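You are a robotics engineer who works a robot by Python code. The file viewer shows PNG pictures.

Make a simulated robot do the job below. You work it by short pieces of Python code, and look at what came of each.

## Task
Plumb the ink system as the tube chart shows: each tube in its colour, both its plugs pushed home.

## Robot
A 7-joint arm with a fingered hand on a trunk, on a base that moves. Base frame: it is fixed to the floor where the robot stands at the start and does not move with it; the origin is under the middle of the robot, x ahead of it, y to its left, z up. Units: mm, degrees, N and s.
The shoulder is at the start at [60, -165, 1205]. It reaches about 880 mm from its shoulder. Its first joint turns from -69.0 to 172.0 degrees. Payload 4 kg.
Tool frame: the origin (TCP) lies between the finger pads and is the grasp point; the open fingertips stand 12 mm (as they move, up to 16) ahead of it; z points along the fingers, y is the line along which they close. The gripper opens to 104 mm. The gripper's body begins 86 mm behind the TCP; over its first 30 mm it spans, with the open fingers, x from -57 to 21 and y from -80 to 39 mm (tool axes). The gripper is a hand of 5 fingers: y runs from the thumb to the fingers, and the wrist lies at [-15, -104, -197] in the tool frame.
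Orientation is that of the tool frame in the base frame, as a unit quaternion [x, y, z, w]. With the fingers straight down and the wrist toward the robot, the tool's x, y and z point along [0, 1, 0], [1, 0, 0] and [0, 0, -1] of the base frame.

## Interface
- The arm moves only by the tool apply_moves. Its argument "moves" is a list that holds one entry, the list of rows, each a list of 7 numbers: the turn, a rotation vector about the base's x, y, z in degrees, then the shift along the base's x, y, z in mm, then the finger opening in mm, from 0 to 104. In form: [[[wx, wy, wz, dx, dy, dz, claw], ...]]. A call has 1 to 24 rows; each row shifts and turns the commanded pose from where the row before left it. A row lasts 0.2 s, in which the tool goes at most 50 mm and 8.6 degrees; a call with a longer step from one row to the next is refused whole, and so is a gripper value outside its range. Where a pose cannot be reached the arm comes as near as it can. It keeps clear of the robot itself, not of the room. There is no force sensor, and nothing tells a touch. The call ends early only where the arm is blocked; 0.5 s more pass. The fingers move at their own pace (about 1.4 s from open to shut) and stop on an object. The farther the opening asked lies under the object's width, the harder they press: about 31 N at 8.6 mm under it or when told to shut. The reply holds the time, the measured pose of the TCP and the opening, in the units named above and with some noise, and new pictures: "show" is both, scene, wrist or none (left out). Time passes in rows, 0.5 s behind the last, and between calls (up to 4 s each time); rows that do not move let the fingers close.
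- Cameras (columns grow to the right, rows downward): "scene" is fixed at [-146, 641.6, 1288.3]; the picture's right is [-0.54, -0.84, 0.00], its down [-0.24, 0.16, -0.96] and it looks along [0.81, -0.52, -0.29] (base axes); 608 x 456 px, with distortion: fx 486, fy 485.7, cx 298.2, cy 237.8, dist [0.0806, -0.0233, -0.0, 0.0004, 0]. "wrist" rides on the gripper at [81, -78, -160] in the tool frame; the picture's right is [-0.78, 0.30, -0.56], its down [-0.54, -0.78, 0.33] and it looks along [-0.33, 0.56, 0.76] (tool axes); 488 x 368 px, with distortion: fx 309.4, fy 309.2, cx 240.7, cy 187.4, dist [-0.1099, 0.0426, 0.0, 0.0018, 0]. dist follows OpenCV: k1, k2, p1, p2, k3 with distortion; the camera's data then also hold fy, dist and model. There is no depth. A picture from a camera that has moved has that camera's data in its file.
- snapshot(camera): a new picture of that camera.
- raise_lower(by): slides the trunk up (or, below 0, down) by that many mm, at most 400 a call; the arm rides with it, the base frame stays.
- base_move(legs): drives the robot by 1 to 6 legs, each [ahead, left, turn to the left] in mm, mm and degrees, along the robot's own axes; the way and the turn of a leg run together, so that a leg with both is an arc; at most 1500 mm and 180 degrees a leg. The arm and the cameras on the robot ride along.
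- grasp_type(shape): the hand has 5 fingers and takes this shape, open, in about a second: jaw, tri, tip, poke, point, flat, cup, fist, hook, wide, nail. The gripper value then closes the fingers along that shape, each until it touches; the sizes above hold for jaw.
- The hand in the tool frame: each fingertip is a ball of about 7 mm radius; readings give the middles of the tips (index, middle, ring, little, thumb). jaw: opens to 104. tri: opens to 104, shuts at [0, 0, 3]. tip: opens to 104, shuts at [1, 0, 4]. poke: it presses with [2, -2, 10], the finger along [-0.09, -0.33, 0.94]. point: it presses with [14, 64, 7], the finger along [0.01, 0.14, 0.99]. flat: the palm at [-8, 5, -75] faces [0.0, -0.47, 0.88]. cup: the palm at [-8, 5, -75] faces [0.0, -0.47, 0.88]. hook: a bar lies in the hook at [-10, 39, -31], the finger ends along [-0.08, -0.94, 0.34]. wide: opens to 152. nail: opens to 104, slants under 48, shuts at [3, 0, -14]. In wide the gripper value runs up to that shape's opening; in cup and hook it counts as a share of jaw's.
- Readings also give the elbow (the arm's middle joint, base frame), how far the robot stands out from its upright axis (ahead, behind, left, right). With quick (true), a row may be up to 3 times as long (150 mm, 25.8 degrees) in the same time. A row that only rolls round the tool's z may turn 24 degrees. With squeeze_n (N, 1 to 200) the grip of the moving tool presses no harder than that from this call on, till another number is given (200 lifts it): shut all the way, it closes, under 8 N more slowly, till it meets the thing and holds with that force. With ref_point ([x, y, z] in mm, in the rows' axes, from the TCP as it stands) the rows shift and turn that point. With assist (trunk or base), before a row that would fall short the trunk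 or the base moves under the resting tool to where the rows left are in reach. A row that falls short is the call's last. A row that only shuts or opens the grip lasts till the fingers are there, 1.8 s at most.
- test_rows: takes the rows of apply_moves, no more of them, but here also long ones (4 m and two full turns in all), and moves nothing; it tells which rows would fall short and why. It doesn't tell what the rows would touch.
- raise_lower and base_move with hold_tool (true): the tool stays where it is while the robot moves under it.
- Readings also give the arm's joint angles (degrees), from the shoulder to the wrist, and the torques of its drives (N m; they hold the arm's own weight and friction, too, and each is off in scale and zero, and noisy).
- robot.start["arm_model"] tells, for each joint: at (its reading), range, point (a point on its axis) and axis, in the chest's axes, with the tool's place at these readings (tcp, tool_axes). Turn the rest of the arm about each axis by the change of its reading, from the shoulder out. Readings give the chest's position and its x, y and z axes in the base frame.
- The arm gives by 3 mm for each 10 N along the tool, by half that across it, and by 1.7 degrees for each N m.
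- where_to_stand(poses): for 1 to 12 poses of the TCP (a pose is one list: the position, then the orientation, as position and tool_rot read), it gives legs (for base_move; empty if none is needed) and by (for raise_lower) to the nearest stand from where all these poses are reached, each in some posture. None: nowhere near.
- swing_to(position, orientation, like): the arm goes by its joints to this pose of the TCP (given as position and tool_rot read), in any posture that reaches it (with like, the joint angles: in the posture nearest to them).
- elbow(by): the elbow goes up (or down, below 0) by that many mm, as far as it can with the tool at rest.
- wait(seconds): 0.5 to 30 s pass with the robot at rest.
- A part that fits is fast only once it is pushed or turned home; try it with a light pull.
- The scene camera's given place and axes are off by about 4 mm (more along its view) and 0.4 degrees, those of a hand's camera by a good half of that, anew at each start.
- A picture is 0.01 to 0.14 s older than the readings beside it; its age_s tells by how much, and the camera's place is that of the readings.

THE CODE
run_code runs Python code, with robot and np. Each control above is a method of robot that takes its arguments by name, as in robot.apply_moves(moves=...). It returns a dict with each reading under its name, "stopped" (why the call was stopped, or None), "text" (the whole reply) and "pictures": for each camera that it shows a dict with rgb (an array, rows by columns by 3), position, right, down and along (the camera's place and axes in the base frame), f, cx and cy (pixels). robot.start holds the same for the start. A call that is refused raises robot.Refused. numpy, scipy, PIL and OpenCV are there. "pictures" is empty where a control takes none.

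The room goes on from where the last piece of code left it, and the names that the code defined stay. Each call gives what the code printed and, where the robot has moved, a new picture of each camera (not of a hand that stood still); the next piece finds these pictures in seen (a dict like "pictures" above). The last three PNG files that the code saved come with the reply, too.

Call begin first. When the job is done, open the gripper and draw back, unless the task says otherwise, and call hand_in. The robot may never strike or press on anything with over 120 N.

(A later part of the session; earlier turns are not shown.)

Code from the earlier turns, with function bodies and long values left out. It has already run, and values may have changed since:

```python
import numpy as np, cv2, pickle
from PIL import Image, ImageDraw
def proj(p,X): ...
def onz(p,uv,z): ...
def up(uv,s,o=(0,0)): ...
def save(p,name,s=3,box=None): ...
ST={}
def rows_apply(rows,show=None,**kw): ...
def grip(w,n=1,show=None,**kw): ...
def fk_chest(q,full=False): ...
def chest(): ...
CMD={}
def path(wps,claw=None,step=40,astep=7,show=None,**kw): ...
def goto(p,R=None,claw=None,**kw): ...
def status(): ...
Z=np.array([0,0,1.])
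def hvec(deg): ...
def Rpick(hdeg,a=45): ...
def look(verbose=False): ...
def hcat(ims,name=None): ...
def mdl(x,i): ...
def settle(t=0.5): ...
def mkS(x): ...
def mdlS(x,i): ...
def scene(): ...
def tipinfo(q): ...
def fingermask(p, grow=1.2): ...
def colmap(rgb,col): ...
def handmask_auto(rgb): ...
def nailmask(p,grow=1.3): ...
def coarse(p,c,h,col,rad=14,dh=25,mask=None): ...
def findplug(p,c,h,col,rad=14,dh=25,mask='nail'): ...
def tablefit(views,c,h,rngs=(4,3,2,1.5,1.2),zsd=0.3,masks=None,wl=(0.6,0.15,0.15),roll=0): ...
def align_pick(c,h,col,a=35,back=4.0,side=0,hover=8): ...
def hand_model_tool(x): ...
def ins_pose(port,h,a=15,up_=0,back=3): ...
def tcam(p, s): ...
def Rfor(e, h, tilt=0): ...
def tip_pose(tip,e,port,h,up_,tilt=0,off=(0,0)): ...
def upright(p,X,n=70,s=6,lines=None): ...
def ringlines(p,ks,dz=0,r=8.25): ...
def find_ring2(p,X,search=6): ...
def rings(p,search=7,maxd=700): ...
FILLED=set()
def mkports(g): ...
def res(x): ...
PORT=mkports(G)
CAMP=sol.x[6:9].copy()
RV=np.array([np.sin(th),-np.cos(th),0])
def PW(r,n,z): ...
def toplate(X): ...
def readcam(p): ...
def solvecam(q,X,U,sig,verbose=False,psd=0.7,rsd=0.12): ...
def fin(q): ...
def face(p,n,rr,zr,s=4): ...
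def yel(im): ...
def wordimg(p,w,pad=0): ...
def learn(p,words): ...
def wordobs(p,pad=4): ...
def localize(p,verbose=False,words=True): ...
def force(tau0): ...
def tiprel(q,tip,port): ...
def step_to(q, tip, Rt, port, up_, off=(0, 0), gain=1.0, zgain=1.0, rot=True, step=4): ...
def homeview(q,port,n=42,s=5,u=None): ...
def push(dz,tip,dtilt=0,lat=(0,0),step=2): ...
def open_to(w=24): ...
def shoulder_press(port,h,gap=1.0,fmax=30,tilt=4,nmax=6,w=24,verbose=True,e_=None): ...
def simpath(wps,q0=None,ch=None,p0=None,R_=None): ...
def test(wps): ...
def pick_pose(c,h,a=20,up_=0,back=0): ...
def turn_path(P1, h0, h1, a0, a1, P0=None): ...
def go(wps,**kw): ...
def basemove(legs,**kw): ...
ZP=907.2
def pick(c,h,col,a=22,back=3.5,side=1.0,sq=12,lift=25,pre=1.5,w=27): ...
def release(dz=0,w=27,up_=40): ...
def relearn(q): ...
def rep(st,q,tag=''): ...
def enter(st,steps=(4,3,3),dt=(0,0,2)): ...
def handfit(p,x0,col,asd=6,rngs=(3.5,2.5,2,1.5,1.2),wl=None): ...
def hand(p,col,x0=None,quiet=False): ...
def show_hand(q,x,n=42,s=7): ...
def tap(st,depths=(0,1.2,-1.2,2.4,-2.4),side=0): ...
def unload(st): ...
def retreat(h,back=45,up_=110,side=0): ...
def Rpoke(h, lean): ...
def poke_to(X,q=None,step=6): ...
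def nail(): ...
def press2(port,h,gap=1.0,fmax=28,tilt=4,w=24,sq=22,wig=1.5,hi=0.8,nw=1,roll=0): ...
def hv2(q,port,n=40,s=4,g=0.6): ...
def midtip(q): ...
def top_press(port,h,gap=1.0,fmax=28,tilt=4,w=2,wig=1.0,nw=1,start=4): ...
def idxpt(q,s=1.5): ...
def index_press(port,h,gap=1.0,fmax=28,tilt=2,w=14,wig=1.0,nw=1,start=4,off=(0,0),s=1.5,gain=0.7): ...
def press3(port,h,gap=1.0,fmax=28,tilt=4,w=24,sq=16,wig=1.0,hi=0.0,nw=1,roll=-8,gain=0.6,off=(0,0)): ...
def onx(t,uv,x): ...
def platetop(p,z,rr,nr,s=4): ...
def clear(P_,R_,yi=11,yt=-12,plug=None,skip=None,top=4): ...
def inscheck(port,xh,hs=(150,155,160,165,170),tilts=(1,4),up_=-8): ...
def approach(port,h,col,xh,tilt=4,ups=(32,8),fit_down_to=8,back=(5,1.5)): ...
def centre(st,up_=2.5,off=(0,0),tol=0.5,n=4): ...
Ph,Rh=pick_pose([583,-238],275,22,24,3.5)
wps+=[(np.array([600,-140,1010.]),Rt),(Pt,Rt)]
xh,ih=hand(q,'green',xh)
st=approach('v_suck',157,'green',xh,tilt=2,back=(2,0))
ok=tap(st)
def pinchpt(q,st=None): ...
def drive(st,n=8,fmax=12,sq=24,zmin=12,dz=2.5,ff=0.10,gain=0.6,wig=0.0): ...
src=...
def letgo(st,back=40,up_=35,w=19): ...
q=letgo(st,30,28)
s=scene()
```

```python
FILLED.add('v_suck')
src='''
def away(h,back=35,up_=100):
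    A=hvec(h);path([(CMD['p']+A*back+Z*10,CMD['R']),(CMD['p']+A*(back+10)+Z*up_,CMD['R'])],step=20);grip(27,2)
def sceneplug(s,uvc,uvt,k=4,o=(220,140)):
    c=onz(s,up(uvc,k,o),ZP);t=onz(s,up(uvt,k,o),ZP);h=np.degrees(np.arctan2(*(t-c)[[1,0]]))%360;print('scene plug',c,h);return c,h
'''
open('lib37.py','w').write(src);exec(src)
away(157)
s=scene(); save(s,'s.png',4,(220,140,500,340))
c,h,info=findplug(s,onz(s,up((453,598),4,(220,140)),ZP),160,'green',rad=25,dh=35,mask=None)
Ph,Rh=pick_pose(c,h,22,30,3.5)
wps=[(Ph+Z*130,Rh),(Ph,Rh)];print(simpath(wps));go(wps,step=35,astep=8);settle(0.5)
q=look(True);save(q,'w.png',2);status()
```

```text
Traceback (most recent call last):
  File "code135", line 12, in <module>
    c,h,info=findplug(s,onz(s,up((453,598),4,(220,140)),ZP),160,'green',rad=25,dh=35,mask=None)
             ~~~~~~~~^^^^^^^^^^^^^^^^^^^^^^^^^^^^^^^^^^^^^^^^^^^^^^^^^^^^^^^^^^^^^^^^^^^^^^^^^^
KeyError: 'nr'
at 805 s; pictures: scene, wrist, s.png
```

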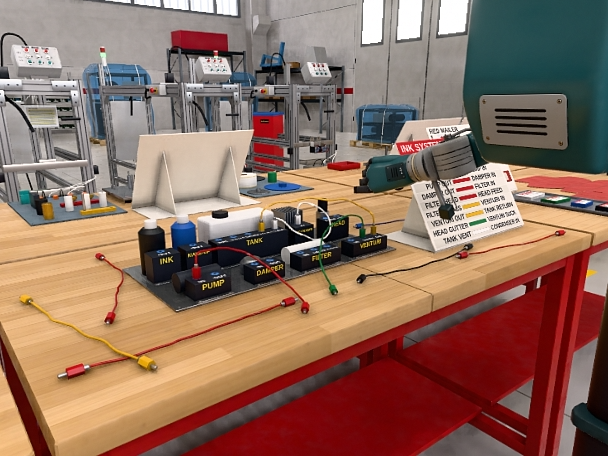

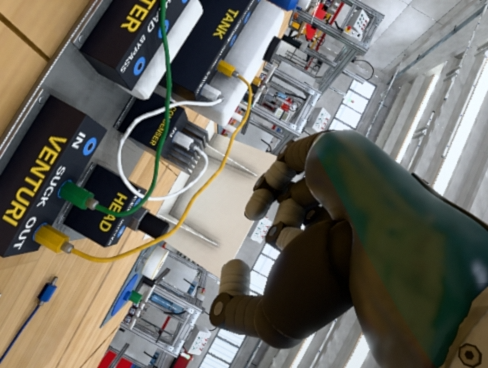

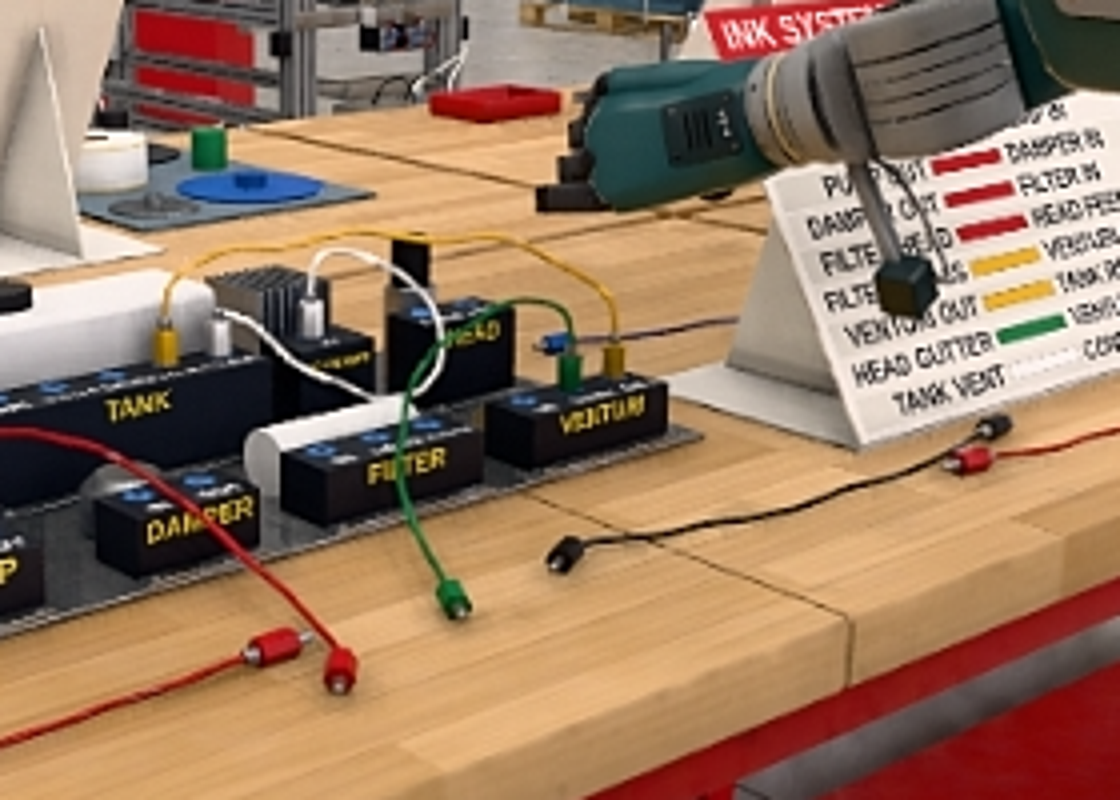

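```python
c,h=sceneplug(s,(453,598),(461,614))
Ph,Rh=pick_pose(c,h,22,28,3.5)
wps=[(Ph+Z*140,Rh),(Ph,Rh)];print(simpath(wps));go(wps,step=35,astep=8);settle(0.5)
q=look(True);save(q,'w.png',2);status()
c,h,info=findplug(q,c,h,'green',rad=18,dh=30)
```

```text
scene plug [588.52  84.58 907.2 ] 154.04982282281756
(True, array([ 59.,  33., -92.,  92.,  92., -38., -11.]), 14, 'elbow z', 1200)
rings ['ink_out', 'mu_out', 'p_out', 'd_out'] words {'DAMPER': 1, 'MAKEUP': 3} corr [ 0.25  0.05 -1.2   0.05  0.01  0.01] res 0.14 sd [0.29 0.23 0.35]
pos [590.3, 85.4, 924.2] err [1.3  1.27 3.59] [-0.08 -0.08 -0.42] q [58.8, 32.8, -91.4, 92.5, 90.5, -38.1, -9.3] open 26.5 base [157.1, 21.4, -0.3] chest [161.3, 21.1, 1355.1]
 plug [586.57  85.41 907.15 154.5   -0.06   3.89] coarse [585.95  85.45] 152.04982282281756 score 0.66 n 119 med 0.11 rings 4
at 809 s; pictures: scene, wrist, w.png
```

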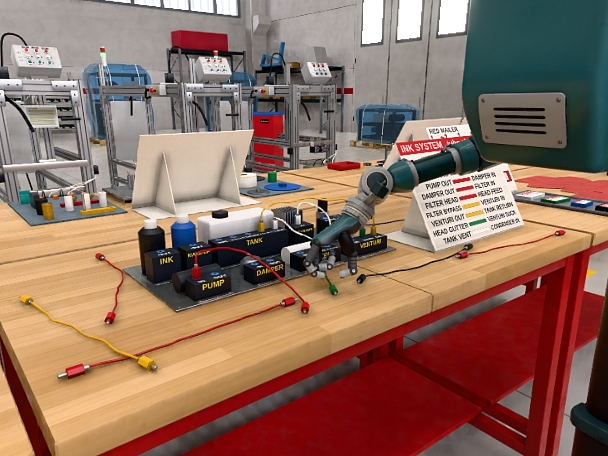

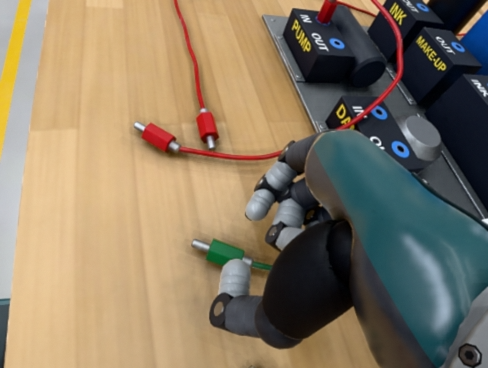

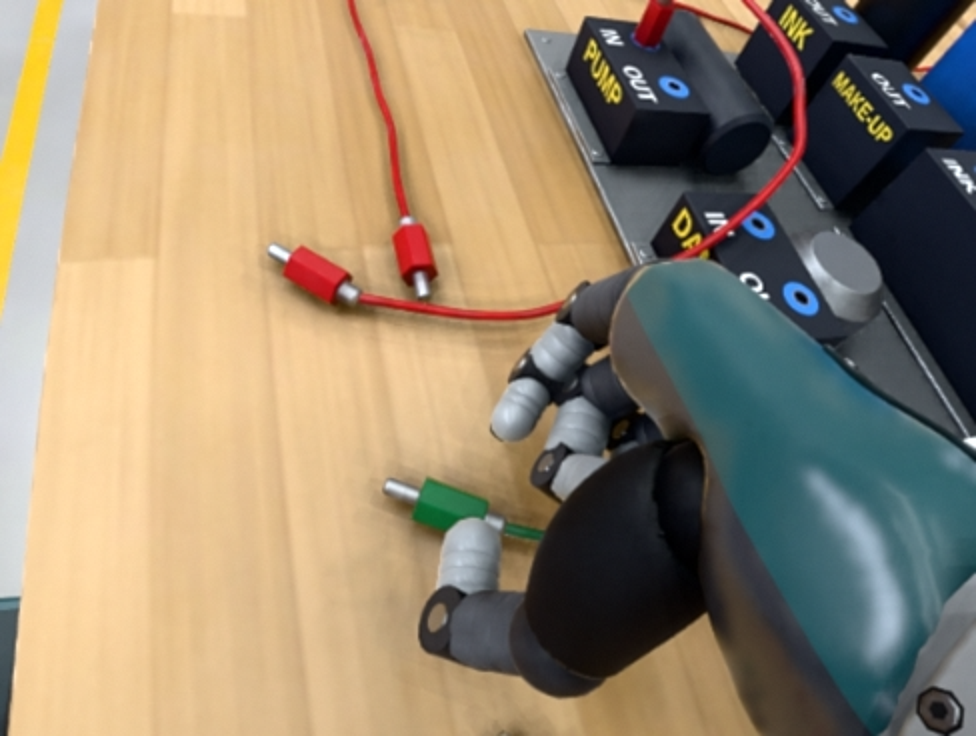

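```python
xh,ih,h=pick(c,h,'green',a=22)
assert 8<ST['opening']<14 and ih['n']>70
grip(0,2,squeeze_n=18)
e=ih['e'];hI=168;port='h_gut'
Rt=Rfor(e,hI,10);Pt=PORT[port]+hvec(hI)*70;Pt[2]=1085
wps=[(CMD['p']+Z*60,CMD['R']),(np.array([610,0,1040.]),Rpick(160,45)),(np.array([640,-90,1090.]),Rt),(np.array([740,-130,1100.]),Rt),(Pt,Rt)]
print(simpath(wps));print(test(wps),'wrist',Pt+Rt@[-15,-104,-197],'cam',toplate(Pt+Rt@CAMP))
go(wps,step=25,astep=6)
q=look(True);xh,ih=hand(q,'green',xh);show_hand(q,xh).save('h.png');status()
inscheck(port,xh,hs=(160,165,170),tilts=(2,))
s=scene(); save(s,'s.png',4,(220,140,500,340))
```

```text
plug [587.07  86.12 905.09 154.89  -0.05   3.88] coarse [586.48  84.73] 153.4978055315223 score 0.64 n 120 med 0.10 rings 4
 plug [587.39  86.39 905.13 154.99  -0.01   1.94] coarse [586.99  85.5 ] 154.88797369376965 score 0.70 n 146 med 0.08 rings 2
 down: e [ 0.05  0.64 -0.9 ] F [-1.09 -0.62  5.08]
 shut: open 12.6 idx [  2.8  11.8 -14.4] thb [  2.8 -12.7 -15.9] dist 24.5
 lifted: open 10.3 idx [  2.9  11.9 -14. ] thb [  3.1 -12.5 -15.6] dist 24.5
 hand: c [ 6.09  0.35 -9.7 ] ang [22.93  4.89  5.32] s 1.004 tip [26.94  2.28 -0.87] near [  0.09 -10.88] ymid -0.3 n 110 med 0.10 cost 18
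(True, array([ 76.,  54., -95.,  98.,  35., -20., -22.]), 8, 'elbow z', 1212)
every row is in reach wrist [ 657.03 -203.8  1213.1 ] cam [ 496.84 -120.14 1109.66]
rings ['h_gut', 'v_in'] words {'HEAD': 1, 'COND': 2} corr [ 0.4  -1.21  0.16 -0.02  0.02  0.02] res 0.1 sd [0.16 0.18 0.17]
 hand: c [ 6.66 -0.21 -9.36] ang [18.41  3.66  3.66] s 0.995 tip [27.99  1.23 -2.27] near [ -0.44 -10.48] ymid 0.1 n 104 med 0.07 cost 8
pos [832.3, -140.3, 1087.9] err [3.02 2.07 2.9 ] [ 0.79 -0.3  -0.03] q [74.5, 54.1, -92.4, 97.9, 36.0, -21.1, -24.0] open 9.4 base [157.1, 21.4, -0.3] chest [161.9, 20.3, 1353.4]
160 2 cam [496. -44. 967.] [(2.4, 'itip', 'noz'), (4.2, 'iDIP', 'noz'), (5.2, 'mPIP', 'noz'), (5.2, 'ptop', 'noz')]
165 2 cam [511. -44. 967.] [(3.4, 'itip', 'noz'), (5.1, 'ptop', 'noz'), (6.5, 'iDIP', 'noz'), (7.8, 'mPIP', 'noz')]
170 2 cam [527. -42. 967.] [(4.4, 'itip', 'noz'), (5.0, 'ptop', 'noz'), (8.4, 'fer', 'noz'), (8.7, 'iDIP', 'noz')]
at 824 s; pictures: scene, wrist, pick.png, h.png, s.png
```

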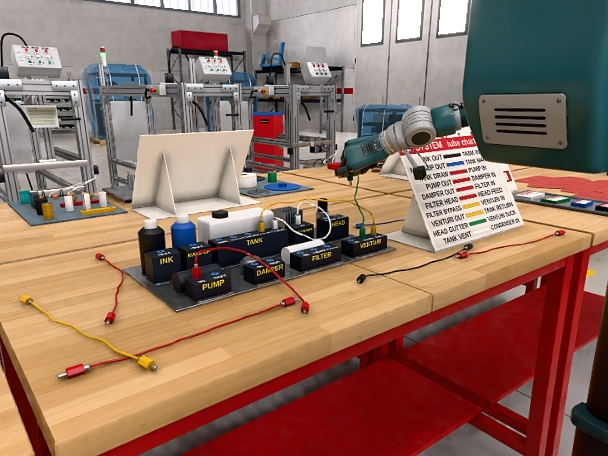

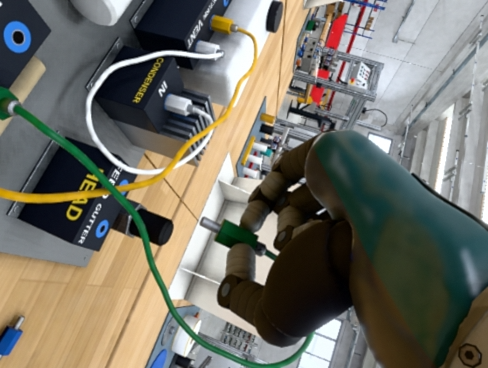

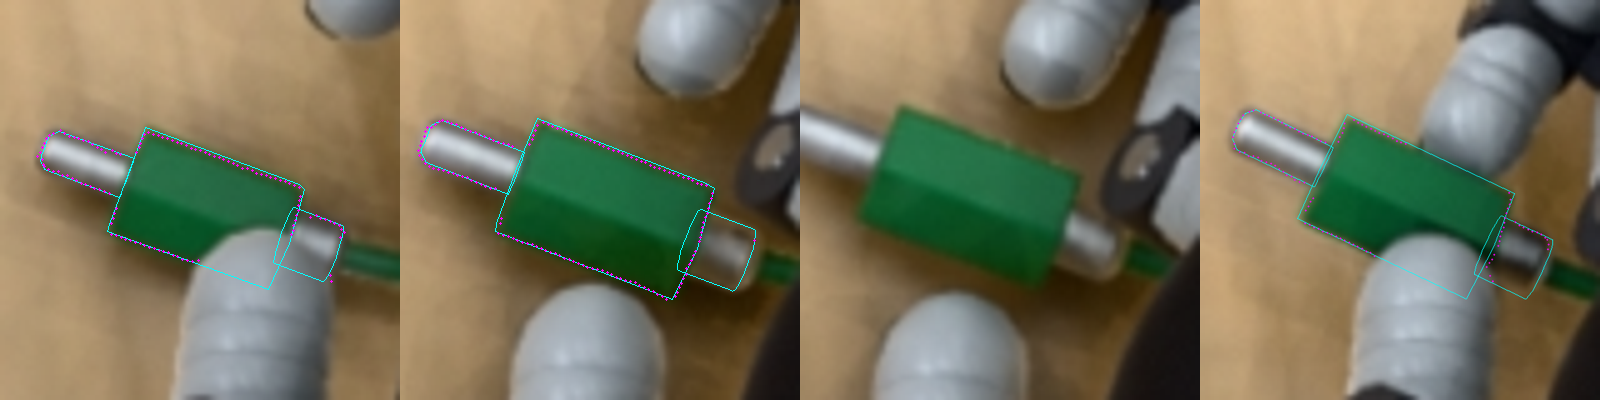

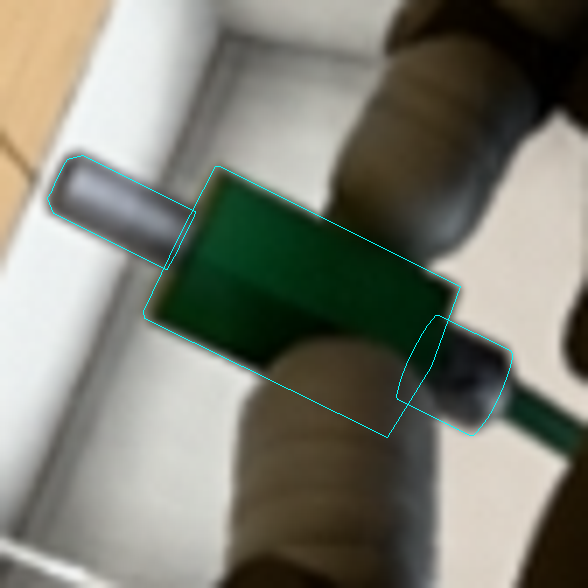

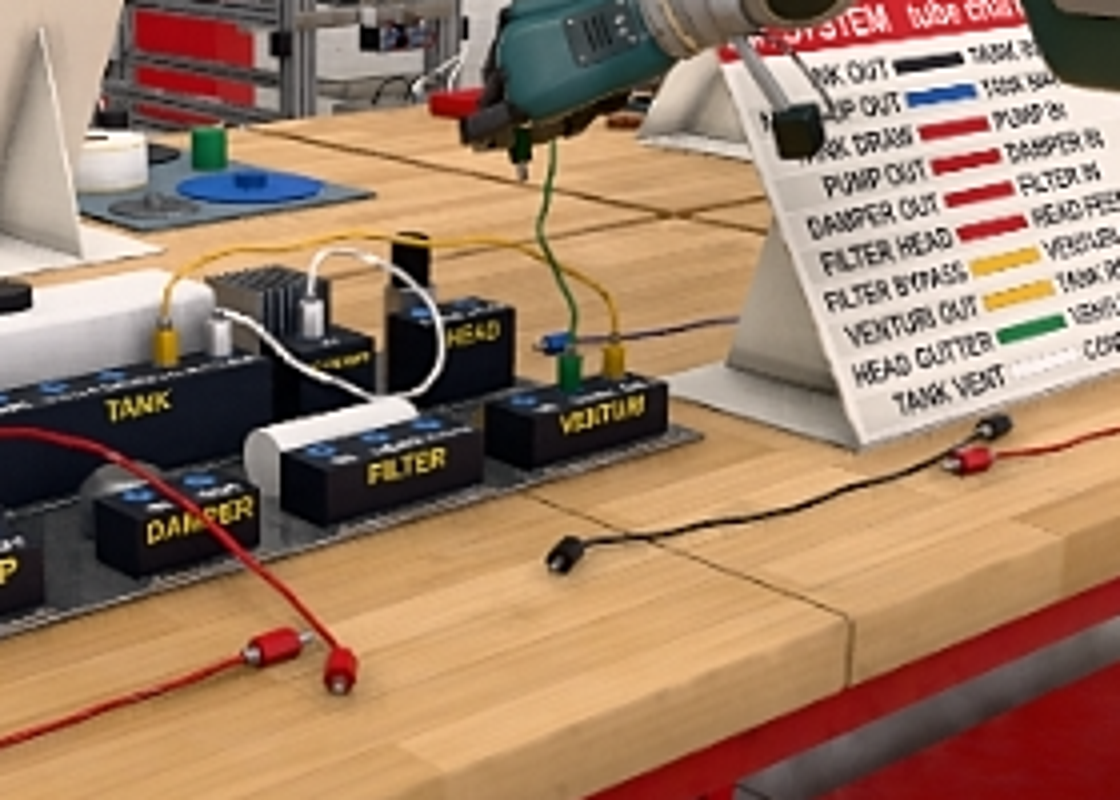

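```python
st=approach('h_gut',168,'green',xh,tilt=2,ups=(60,30),back=(6,5))
print('wrist',st['q']['TP']+st['q']['TR']@[-15,-104,-197],ST.get('elbow'))
save(st['q'],'w.png',2); s=scene(); save(s,'s.png',4,(220,110,500,310))
```

```text
hand: c [ 6.64 -0.19 -9.39] ang [18.36  3.75  2.62] s 0.997 tip [28.03  1.28 -2.29] near [ -0.42 -10.5 ] ymid 0.1 n 101 med 0.08 cost 10
 up 60 tip [-0.95 -7.08 59.55] lean r,n [0.6 2.3] nr 1 nw 2 corr [0.31 0.11 0.05] cam [ 519.46  -49.68 1036.03]
 hand: c [ 6.58 -0.21 -9.55] ang [16.07  1.92  4.08] s 0.980 tip [27.9   0.53 -3.42] near [ -0.32 -10.5 ] ymid 0.1 n 83 med 0.06 cost 5
 up 30 tip [ 0.87 -6.91 29.91] lean r,n [-0.7  4.7] nr 0 nw 2 corr [ 0.39 -0.99  0.94] cam [ 521.03  -48.39 1004.75]
 clear [(2.8, 'itip', 'noz'), (3.4, 'ptop', 'noz'), (6.3, 'fer', 'noz'), (6.6, 'iDIP', 'noz')]
wrist [ 707.81 -218.48 1109.63] [432.7, -356.1, 1204.2]
at 829 s; pictures: scene, wrist, app.png, w.png, s.png
```

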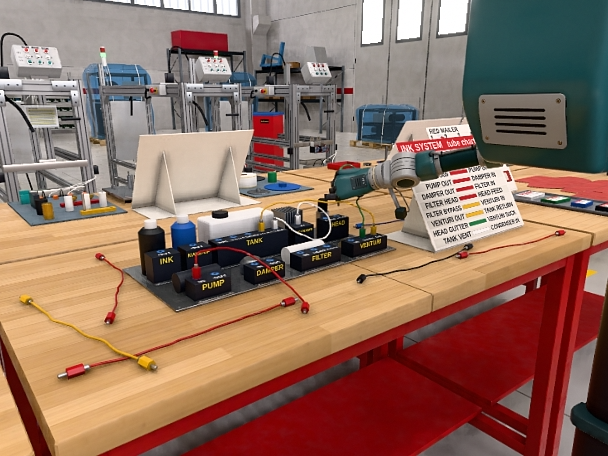

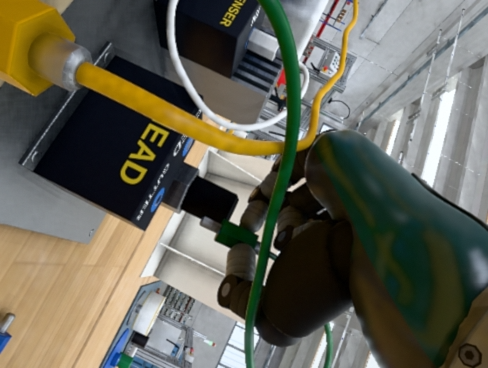

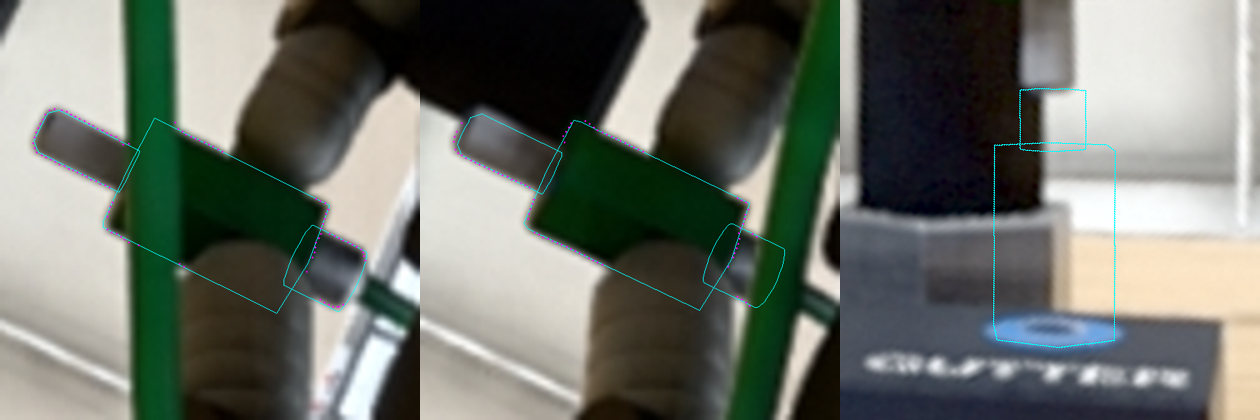

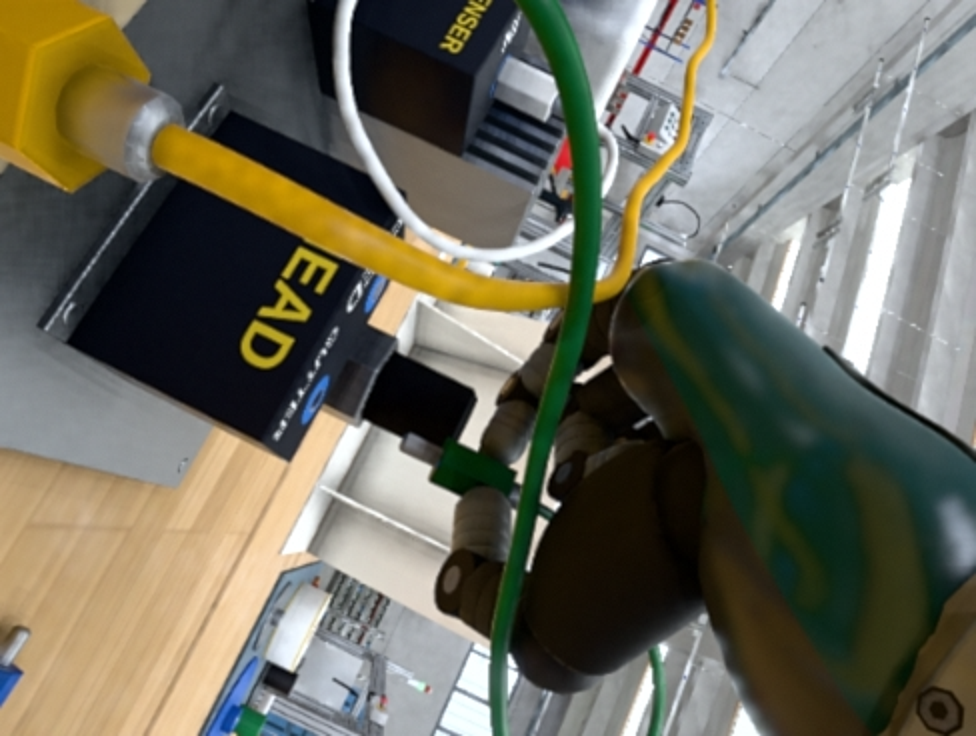

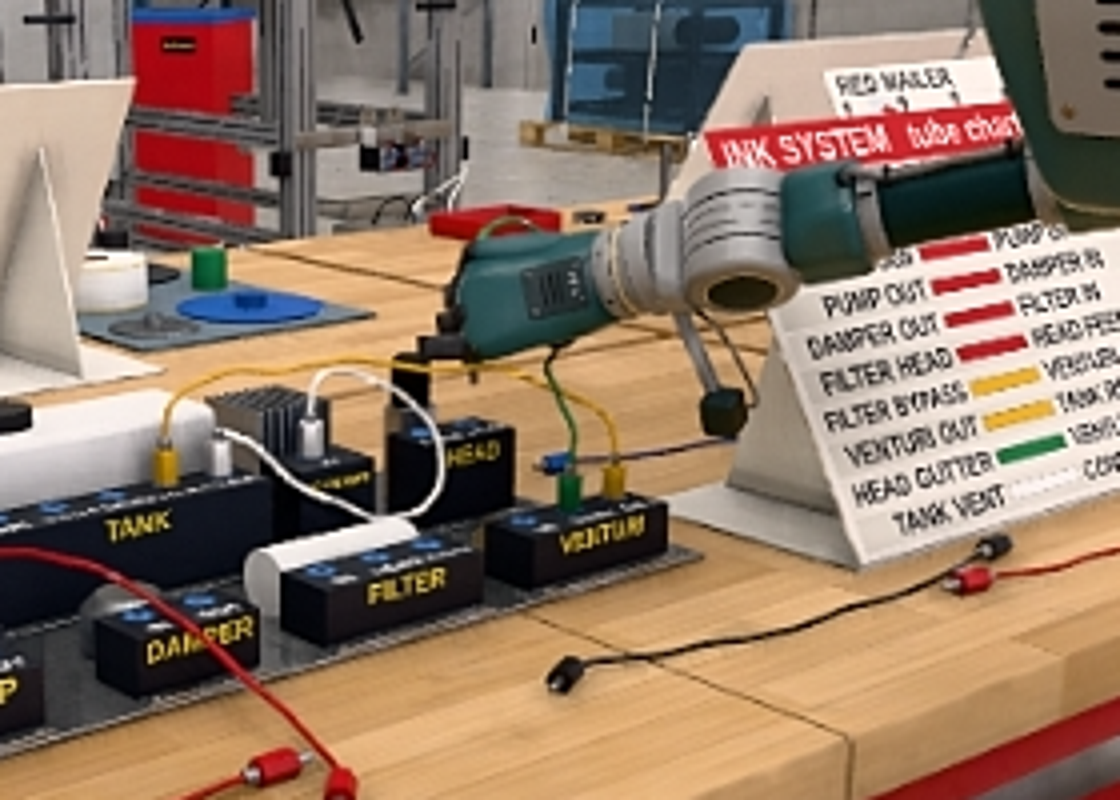

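```python
st=approach('h_gut',169.5,'green',st['xh'],tilt=1,ups=(20,8),back=(3,1))
print('wrist',st['q']['TP']+st['q']['TR']@[-15,-104,-197])
save(st['q'],'w.png',2)
```

```text
hand: c [ 6.58 -0.2  -9.55] ang [16.17  2.01  4.11] s 0.980 tip [27.87  0.58 -3.38] near [ -0.32 -10.5 ] ymid 0.1 n 91 med 0.05 cost 6
 up 20 tip [-0.39 -2.63 21.12] lean r,n [0.7 1. ] nr 1 nw 3 corr [-0.67 -0.52  0.31] cam [525.16 -43.57 984.16]
 hand: c [ 7.1  -0.25 -9.62] ang [13.74  1.33  5.82] s 1.003 tip [29.14  0.28 -4.23] near [ -0.34 -10.55] ymid 0.1 n 92 med 0.05 cost 6
 up 8 tip [-0.87 -1.23  5.45] lean r,n [0.7 3.5] nr 0 nw 3 corr [ 0.03 -0.59 -0.62] cam [524.75 -40.92 969.54]
 clear [(3.6, 'itip', 'noz'), (4.3, 'ptop', 'noz'), (7.4, 'fer', 'noz'), (7.9, 'iDIP', 'noz')]
wrist [ 710.03 -225.01 1073.16]
at 832 s; pictures: scene, wrist, app.png, w.png
```

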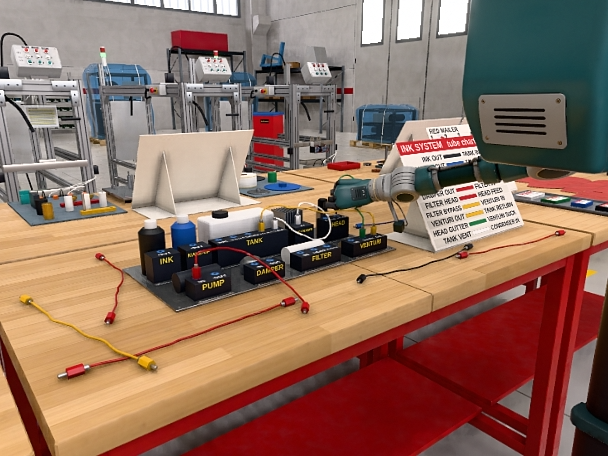

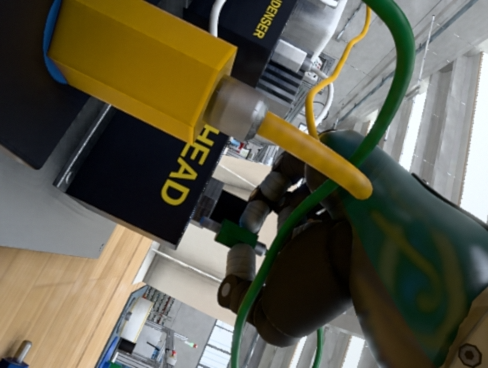

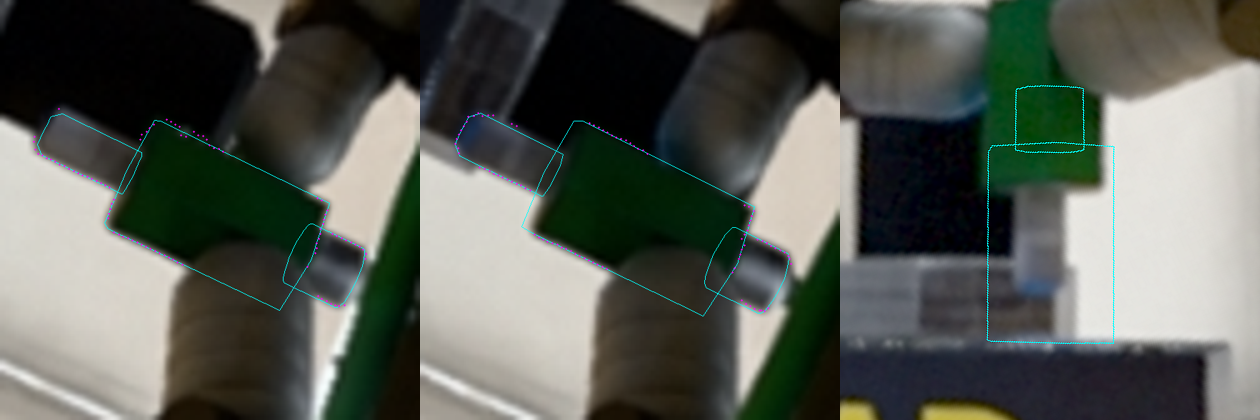

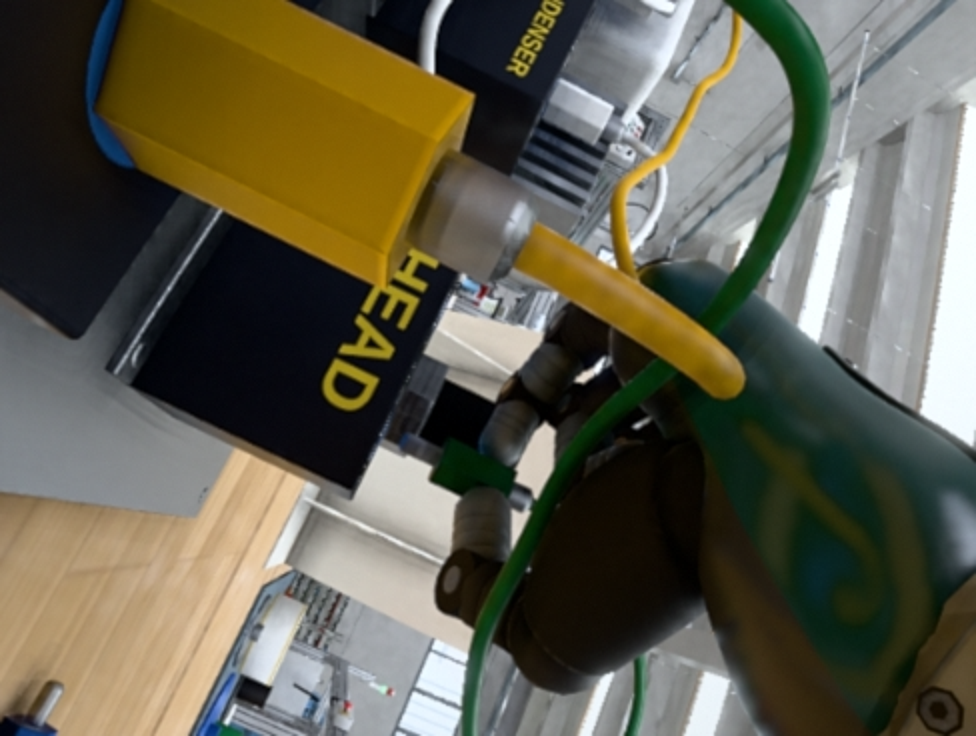

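```python
c_,C_=chest();a_,A_,pts,ax=fk_chest(np.array(ST['joint angles']),True);pts=c_+pts@C_.T;ax=ax@C_.T
print(pts[3:],ax[3:])
s=scene();I=save(s,'s.png',8,(350,130,480,270));d=ImageDraw.Draw(I)
W=st['q']['TP']+st['q']['TR']@[-15,-104,-197]
def dr(X,col):
    uv=(proj(s,X)-[350,130]+.5)*8;d.line([tuple(u) for u in uv],fill=col,width=1)
u1=np.cross(ax[5],ax[4]);u1/=np.linalg.norm(u1);u2=np.cross(ax[5],u1);th=np.linspace(0,2*np.pi,40)
for k in (-38,38): dr(W+ax[5]*k+35*(np.outer(np.cos(th),u1)+np.outer(np.sin(th),u2)),'cyan')
E0,E1=np.array([665,-260,900.]),np.array([812,-274,1160.]);dr([E0,E1],'magenta');I.save('s.png')
print('foot corner by scene',onz(s,up((859,447),4,(220,140)),900.3))
E=E0+np.linspace(0,1,100)[:,None]*(E1-E0)
for dz in (0,17,30):
    v=E-(W-Z*dz);al=v@ax[5];rad=np.linalg.norm(v-np.outer(al,ax[5]),axis=1)
    print(dz,np.hypot(np.maximum(np.abs(al)-38,0),np.maximum(rad-35,0)).min())
```

```text
[[ 426.01 -342.19 1169.7 ]
 [ 519.83 -315.57 1132.45]
 [ 707.8  -223.3  1073.35]
 [ 754.95 -198.77 1059.36]] [[ 0.43 -0.33  0.84]
 [ 0.86  0.42 -0.27]
 [ 0.46 -0.44  0.77]
 [ 0.86  0.45 -0.26]]
foot corner by scene [ 662.02 -293.89  900.3 ]
0 19.314061642108292
17 12.23950254148614
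30 7.18059651158638
at 832 s; pictures: s.png
```

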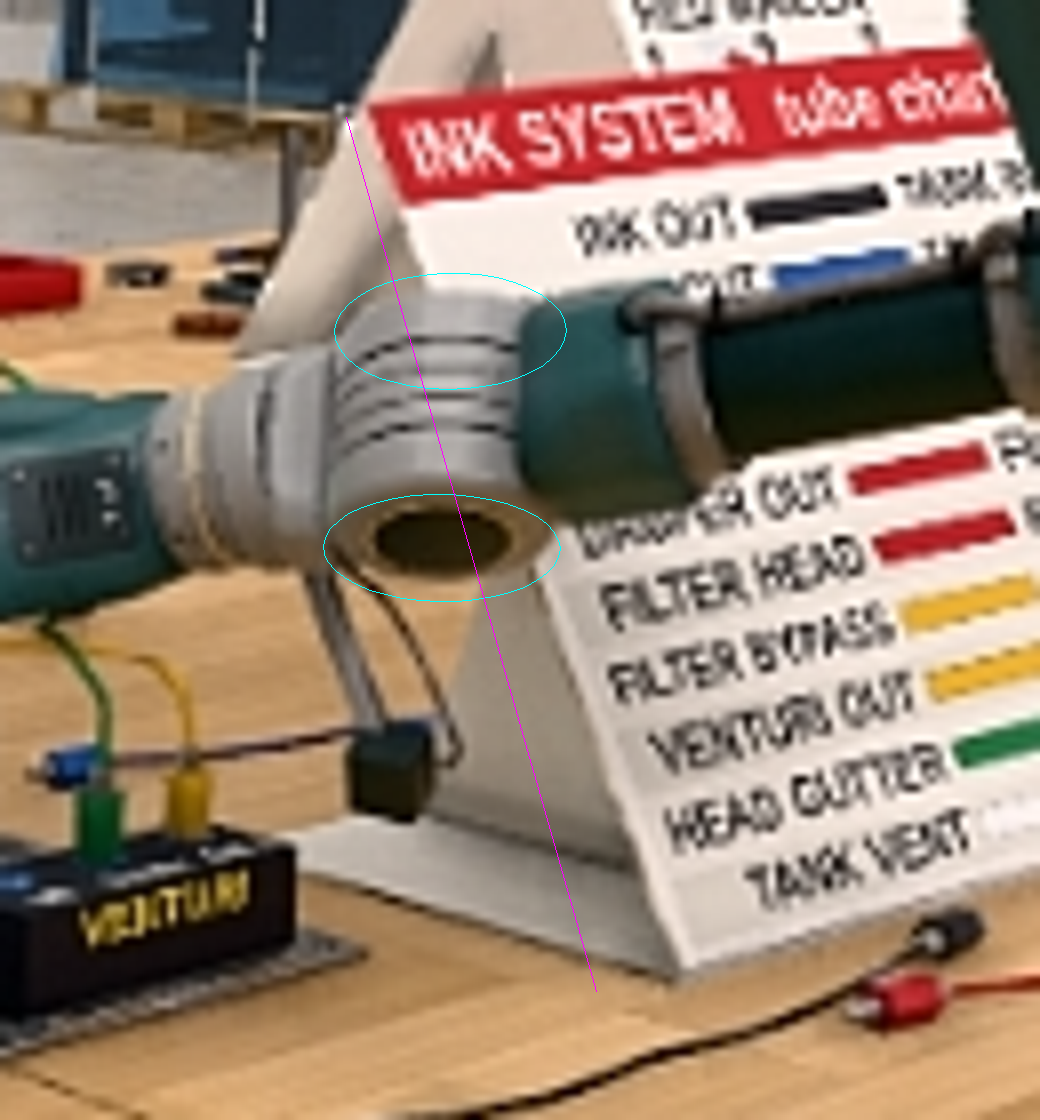

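```python
ok=tap(st);print(ok)
if ok: drive(st,fmax=14,zmin=10)
```

```text
centre tip [-0.27 -0.89  2.53] F [-0. -0. -0.] nw 3 nr 0 cam z 966.6 dist 23.6
  centre tip [-0.27 -0.82  2.63] F [-0. -0. -0.] nw 3 nr 0 cam z 966.7 dist 23.6
  centre tip [ 0.39 -0.47  2.87] F [-0. -0. -0.] nw 3 nr 0 cam z 966.9 dist 23.6
  centre tip [-0.45 -0.09  1.89] F [-0. -0. -0.] nw 3 nr 0 cam z 966.0 dist 23.6
  tap 0.0 tip [ 0.5   0.41 -2.5 ] F [-0.14  0.37  1.39] nw 3 nr 0 cam z 961.6 dist 24.3
True
   start pinch [ 1.    1.97 23.66] F [-1.82  0.    1.59] nw 3 cam z 961.3 dist 25.4
   upright pinch [ 0.42  0.26 23.29] F [ 1.72 -0.57  1.81] nw 3 cam z 960.9 dist 25.4
   push pinch [-0.1   0.39 21.98] F [ 1.11 -2.66  4.46] nw 3 cam z 959.5 dist 25.4
   push pinch [-0.46  0.53 20.64] F [-0.1  -2.31  4.66] nw 3 cam z 957.9 dist 24.1
   push pinch [-0.56  0.03 19.26] F [ 2.13 -2.13  6.17] nw 3 cam z 956.4 dist 24.1
   push pinch [-0.39 -0.04 18.43] F [ 0.99 -1.2   8.02] nw 3 cam z 955.5 dist 24.0
   push pinch [-0.8  -0.12 17.41] F [ 2.01 -1.97  9.87] nw 4 cam z 954.1 dist 24.0
   push pinch [-0.81 -0.41 16.28] F [-0.22 -1.82 12.  ] nw 4 cam z 953.0 dist 24.1
   push pinch [-0.42 -0.31 12.56] F [0.6  0.4  8.64] nw 4 cam z 949.4 dist 24.1
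   push pinch [-0.55 -0.35 12.15] F [ 2.11 -0.52 11.45] nw 4 cam z 948.5 dist 24.1
at 844 s; pictures: scene, wrist, ent.png, drv.png
```

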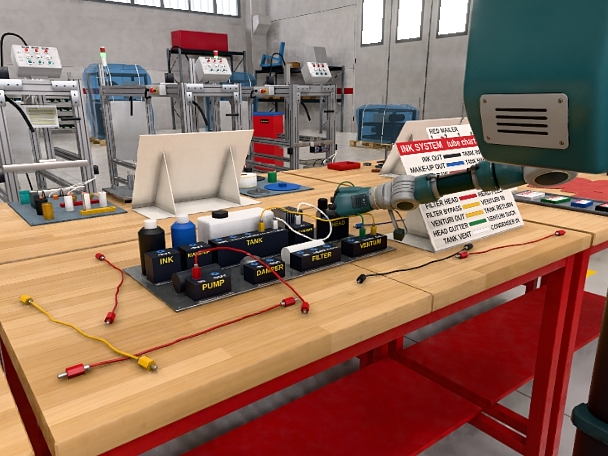

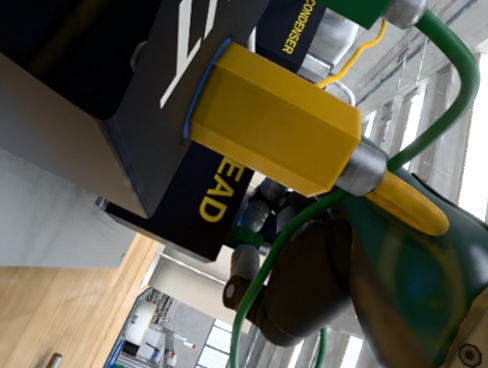

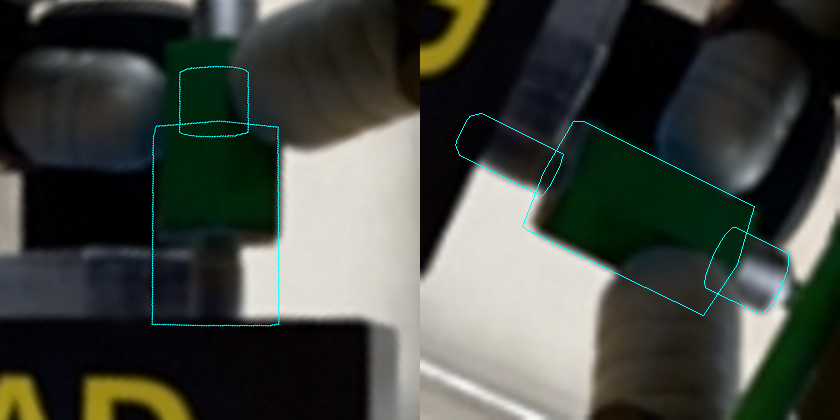

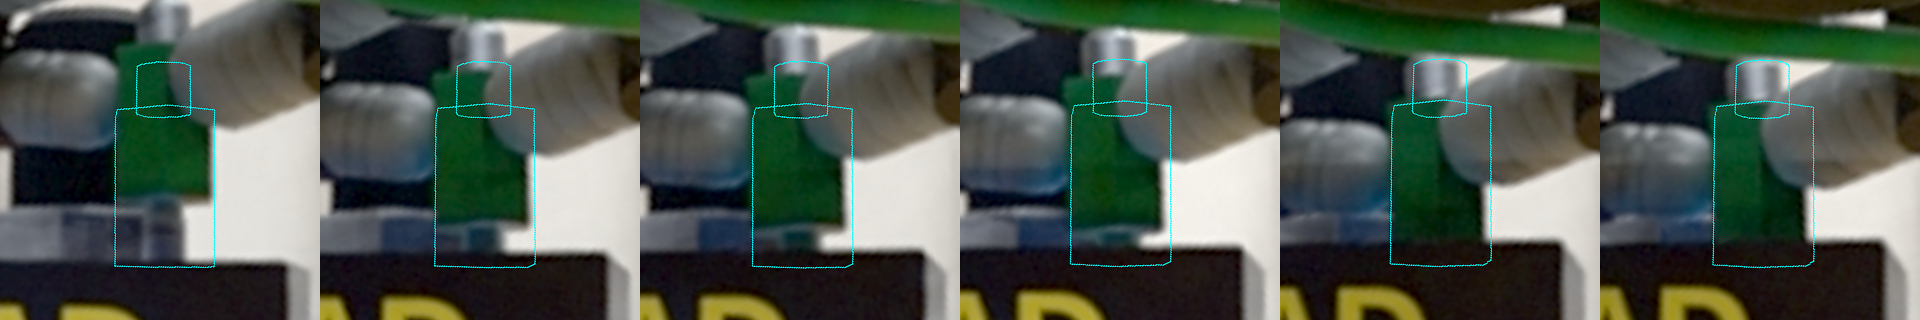

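```python
drive(st,n=2,fmax=15,zmin=9)
q=letgo(st,45,28);save(q,'w.png',2)
s=scene(); save(s,'s.png',5,(260,130,460,290))
```

```text
start pinch [-0.55 -0.35 12.15] F [ 2.11 -0.52 11.45] nw 4 cam z 948.5 dist 24.1
   push pinch [-0.4  -0.42 11.8 ] F [ 0.18  0.34 14.98] nw 4 cam z 948.0 dist 24.1
   push pinch [-0.1  -0.91 11.13] F [ 1.04  0.47 17.13] nw 4 cam z 947.1 dist 24.3
at 850 s; pictures: scene, wrist, hv.png, w.png, s.png
```

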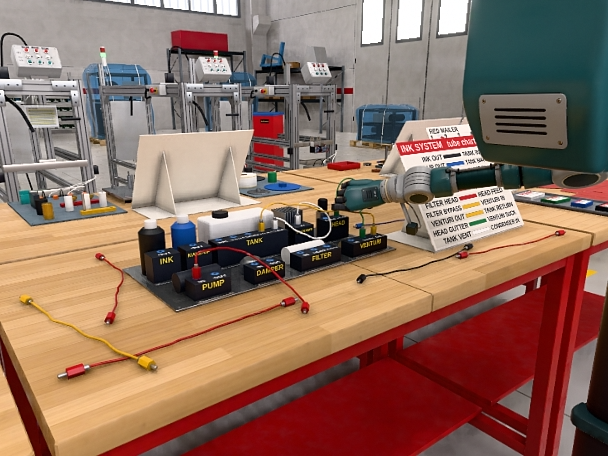

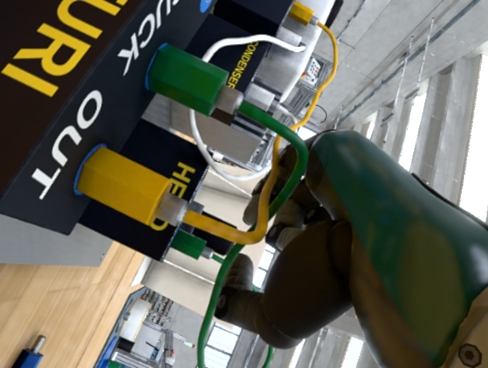

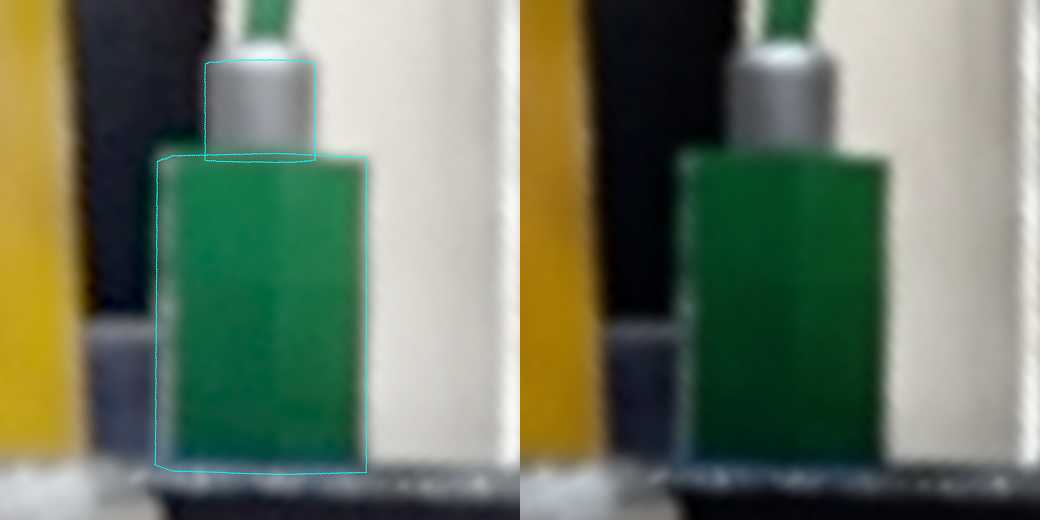

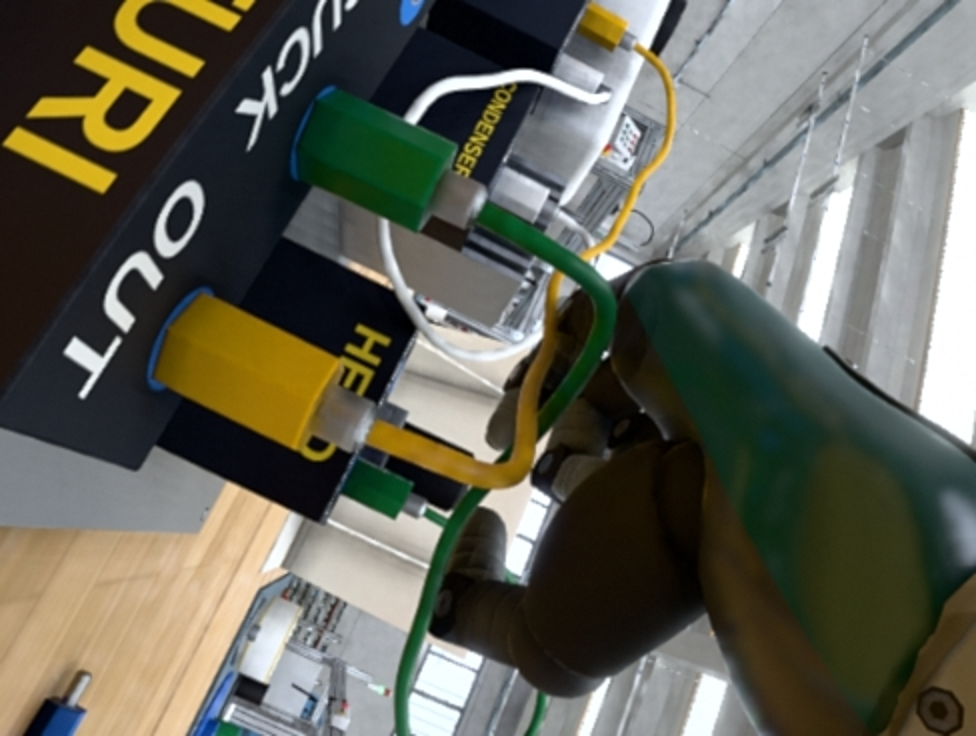

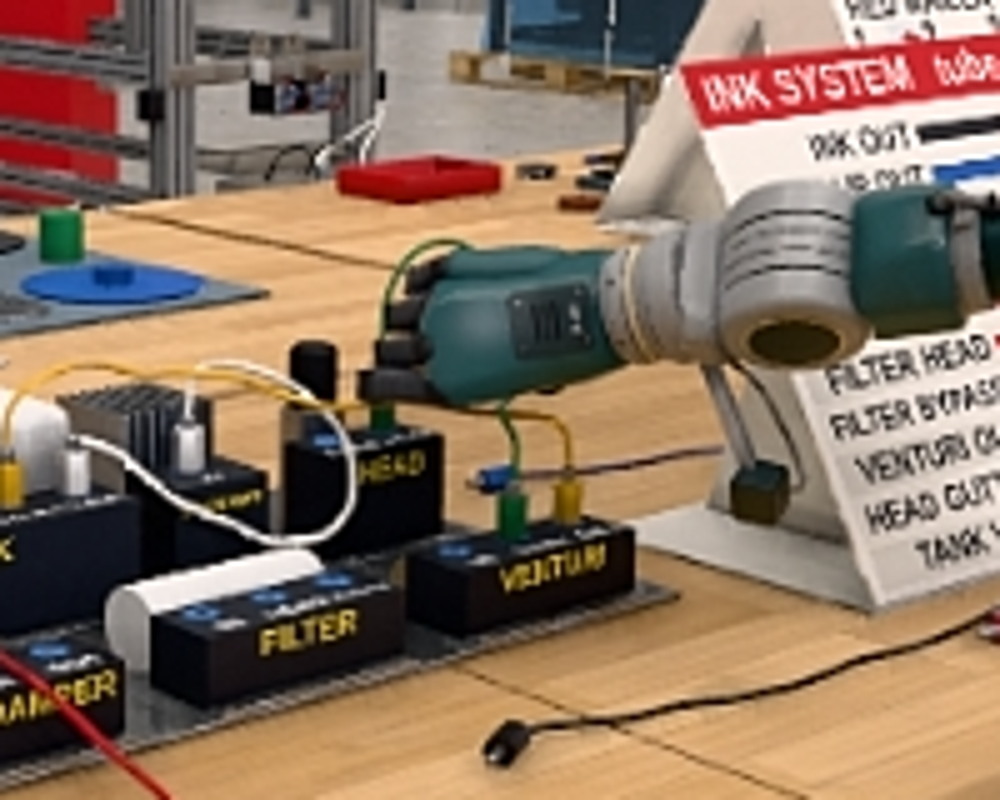

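```python
FILLED.add('h_gut')
A=hvec(169.5)
path([(CMD['p']+A*25-RV*25+Z*20,CMD['R']),(CMD['p']+A*60-RV*45+Z*60,CMD['R']),(CMD['p']+A*90-RV*50+Z*110,CMD['R'])],step=12);grip(27,2);settle(0.5)
q=look(True);save(q,'w.png',2);status()
s=scene(); save(s,'s.png',2)
```

```text
rings ['t_mu', 't_draw', 'f_byp'] words {'TANK': 2, 'HEAD': 1, 'COND': 2} corr [-0.55 -2.13  0.03  0.06 -0.08  0.07] res 0.16 sd [0.2  0.15 0.16]
pos [768.9, -85.3, 1113.5] err [4.1  3.47 3.71] [ 0.76  0.1  -0.12] q [35.3, 50.4, -53.0, 115.7, 6.6, -31.7, -28.0] open 27.5 base [157.1, 21.4, -0.3] chest [161.1, 19.0, 1353.8]
at 855 s; pictures: scene, wrist, w.png, s.png
```

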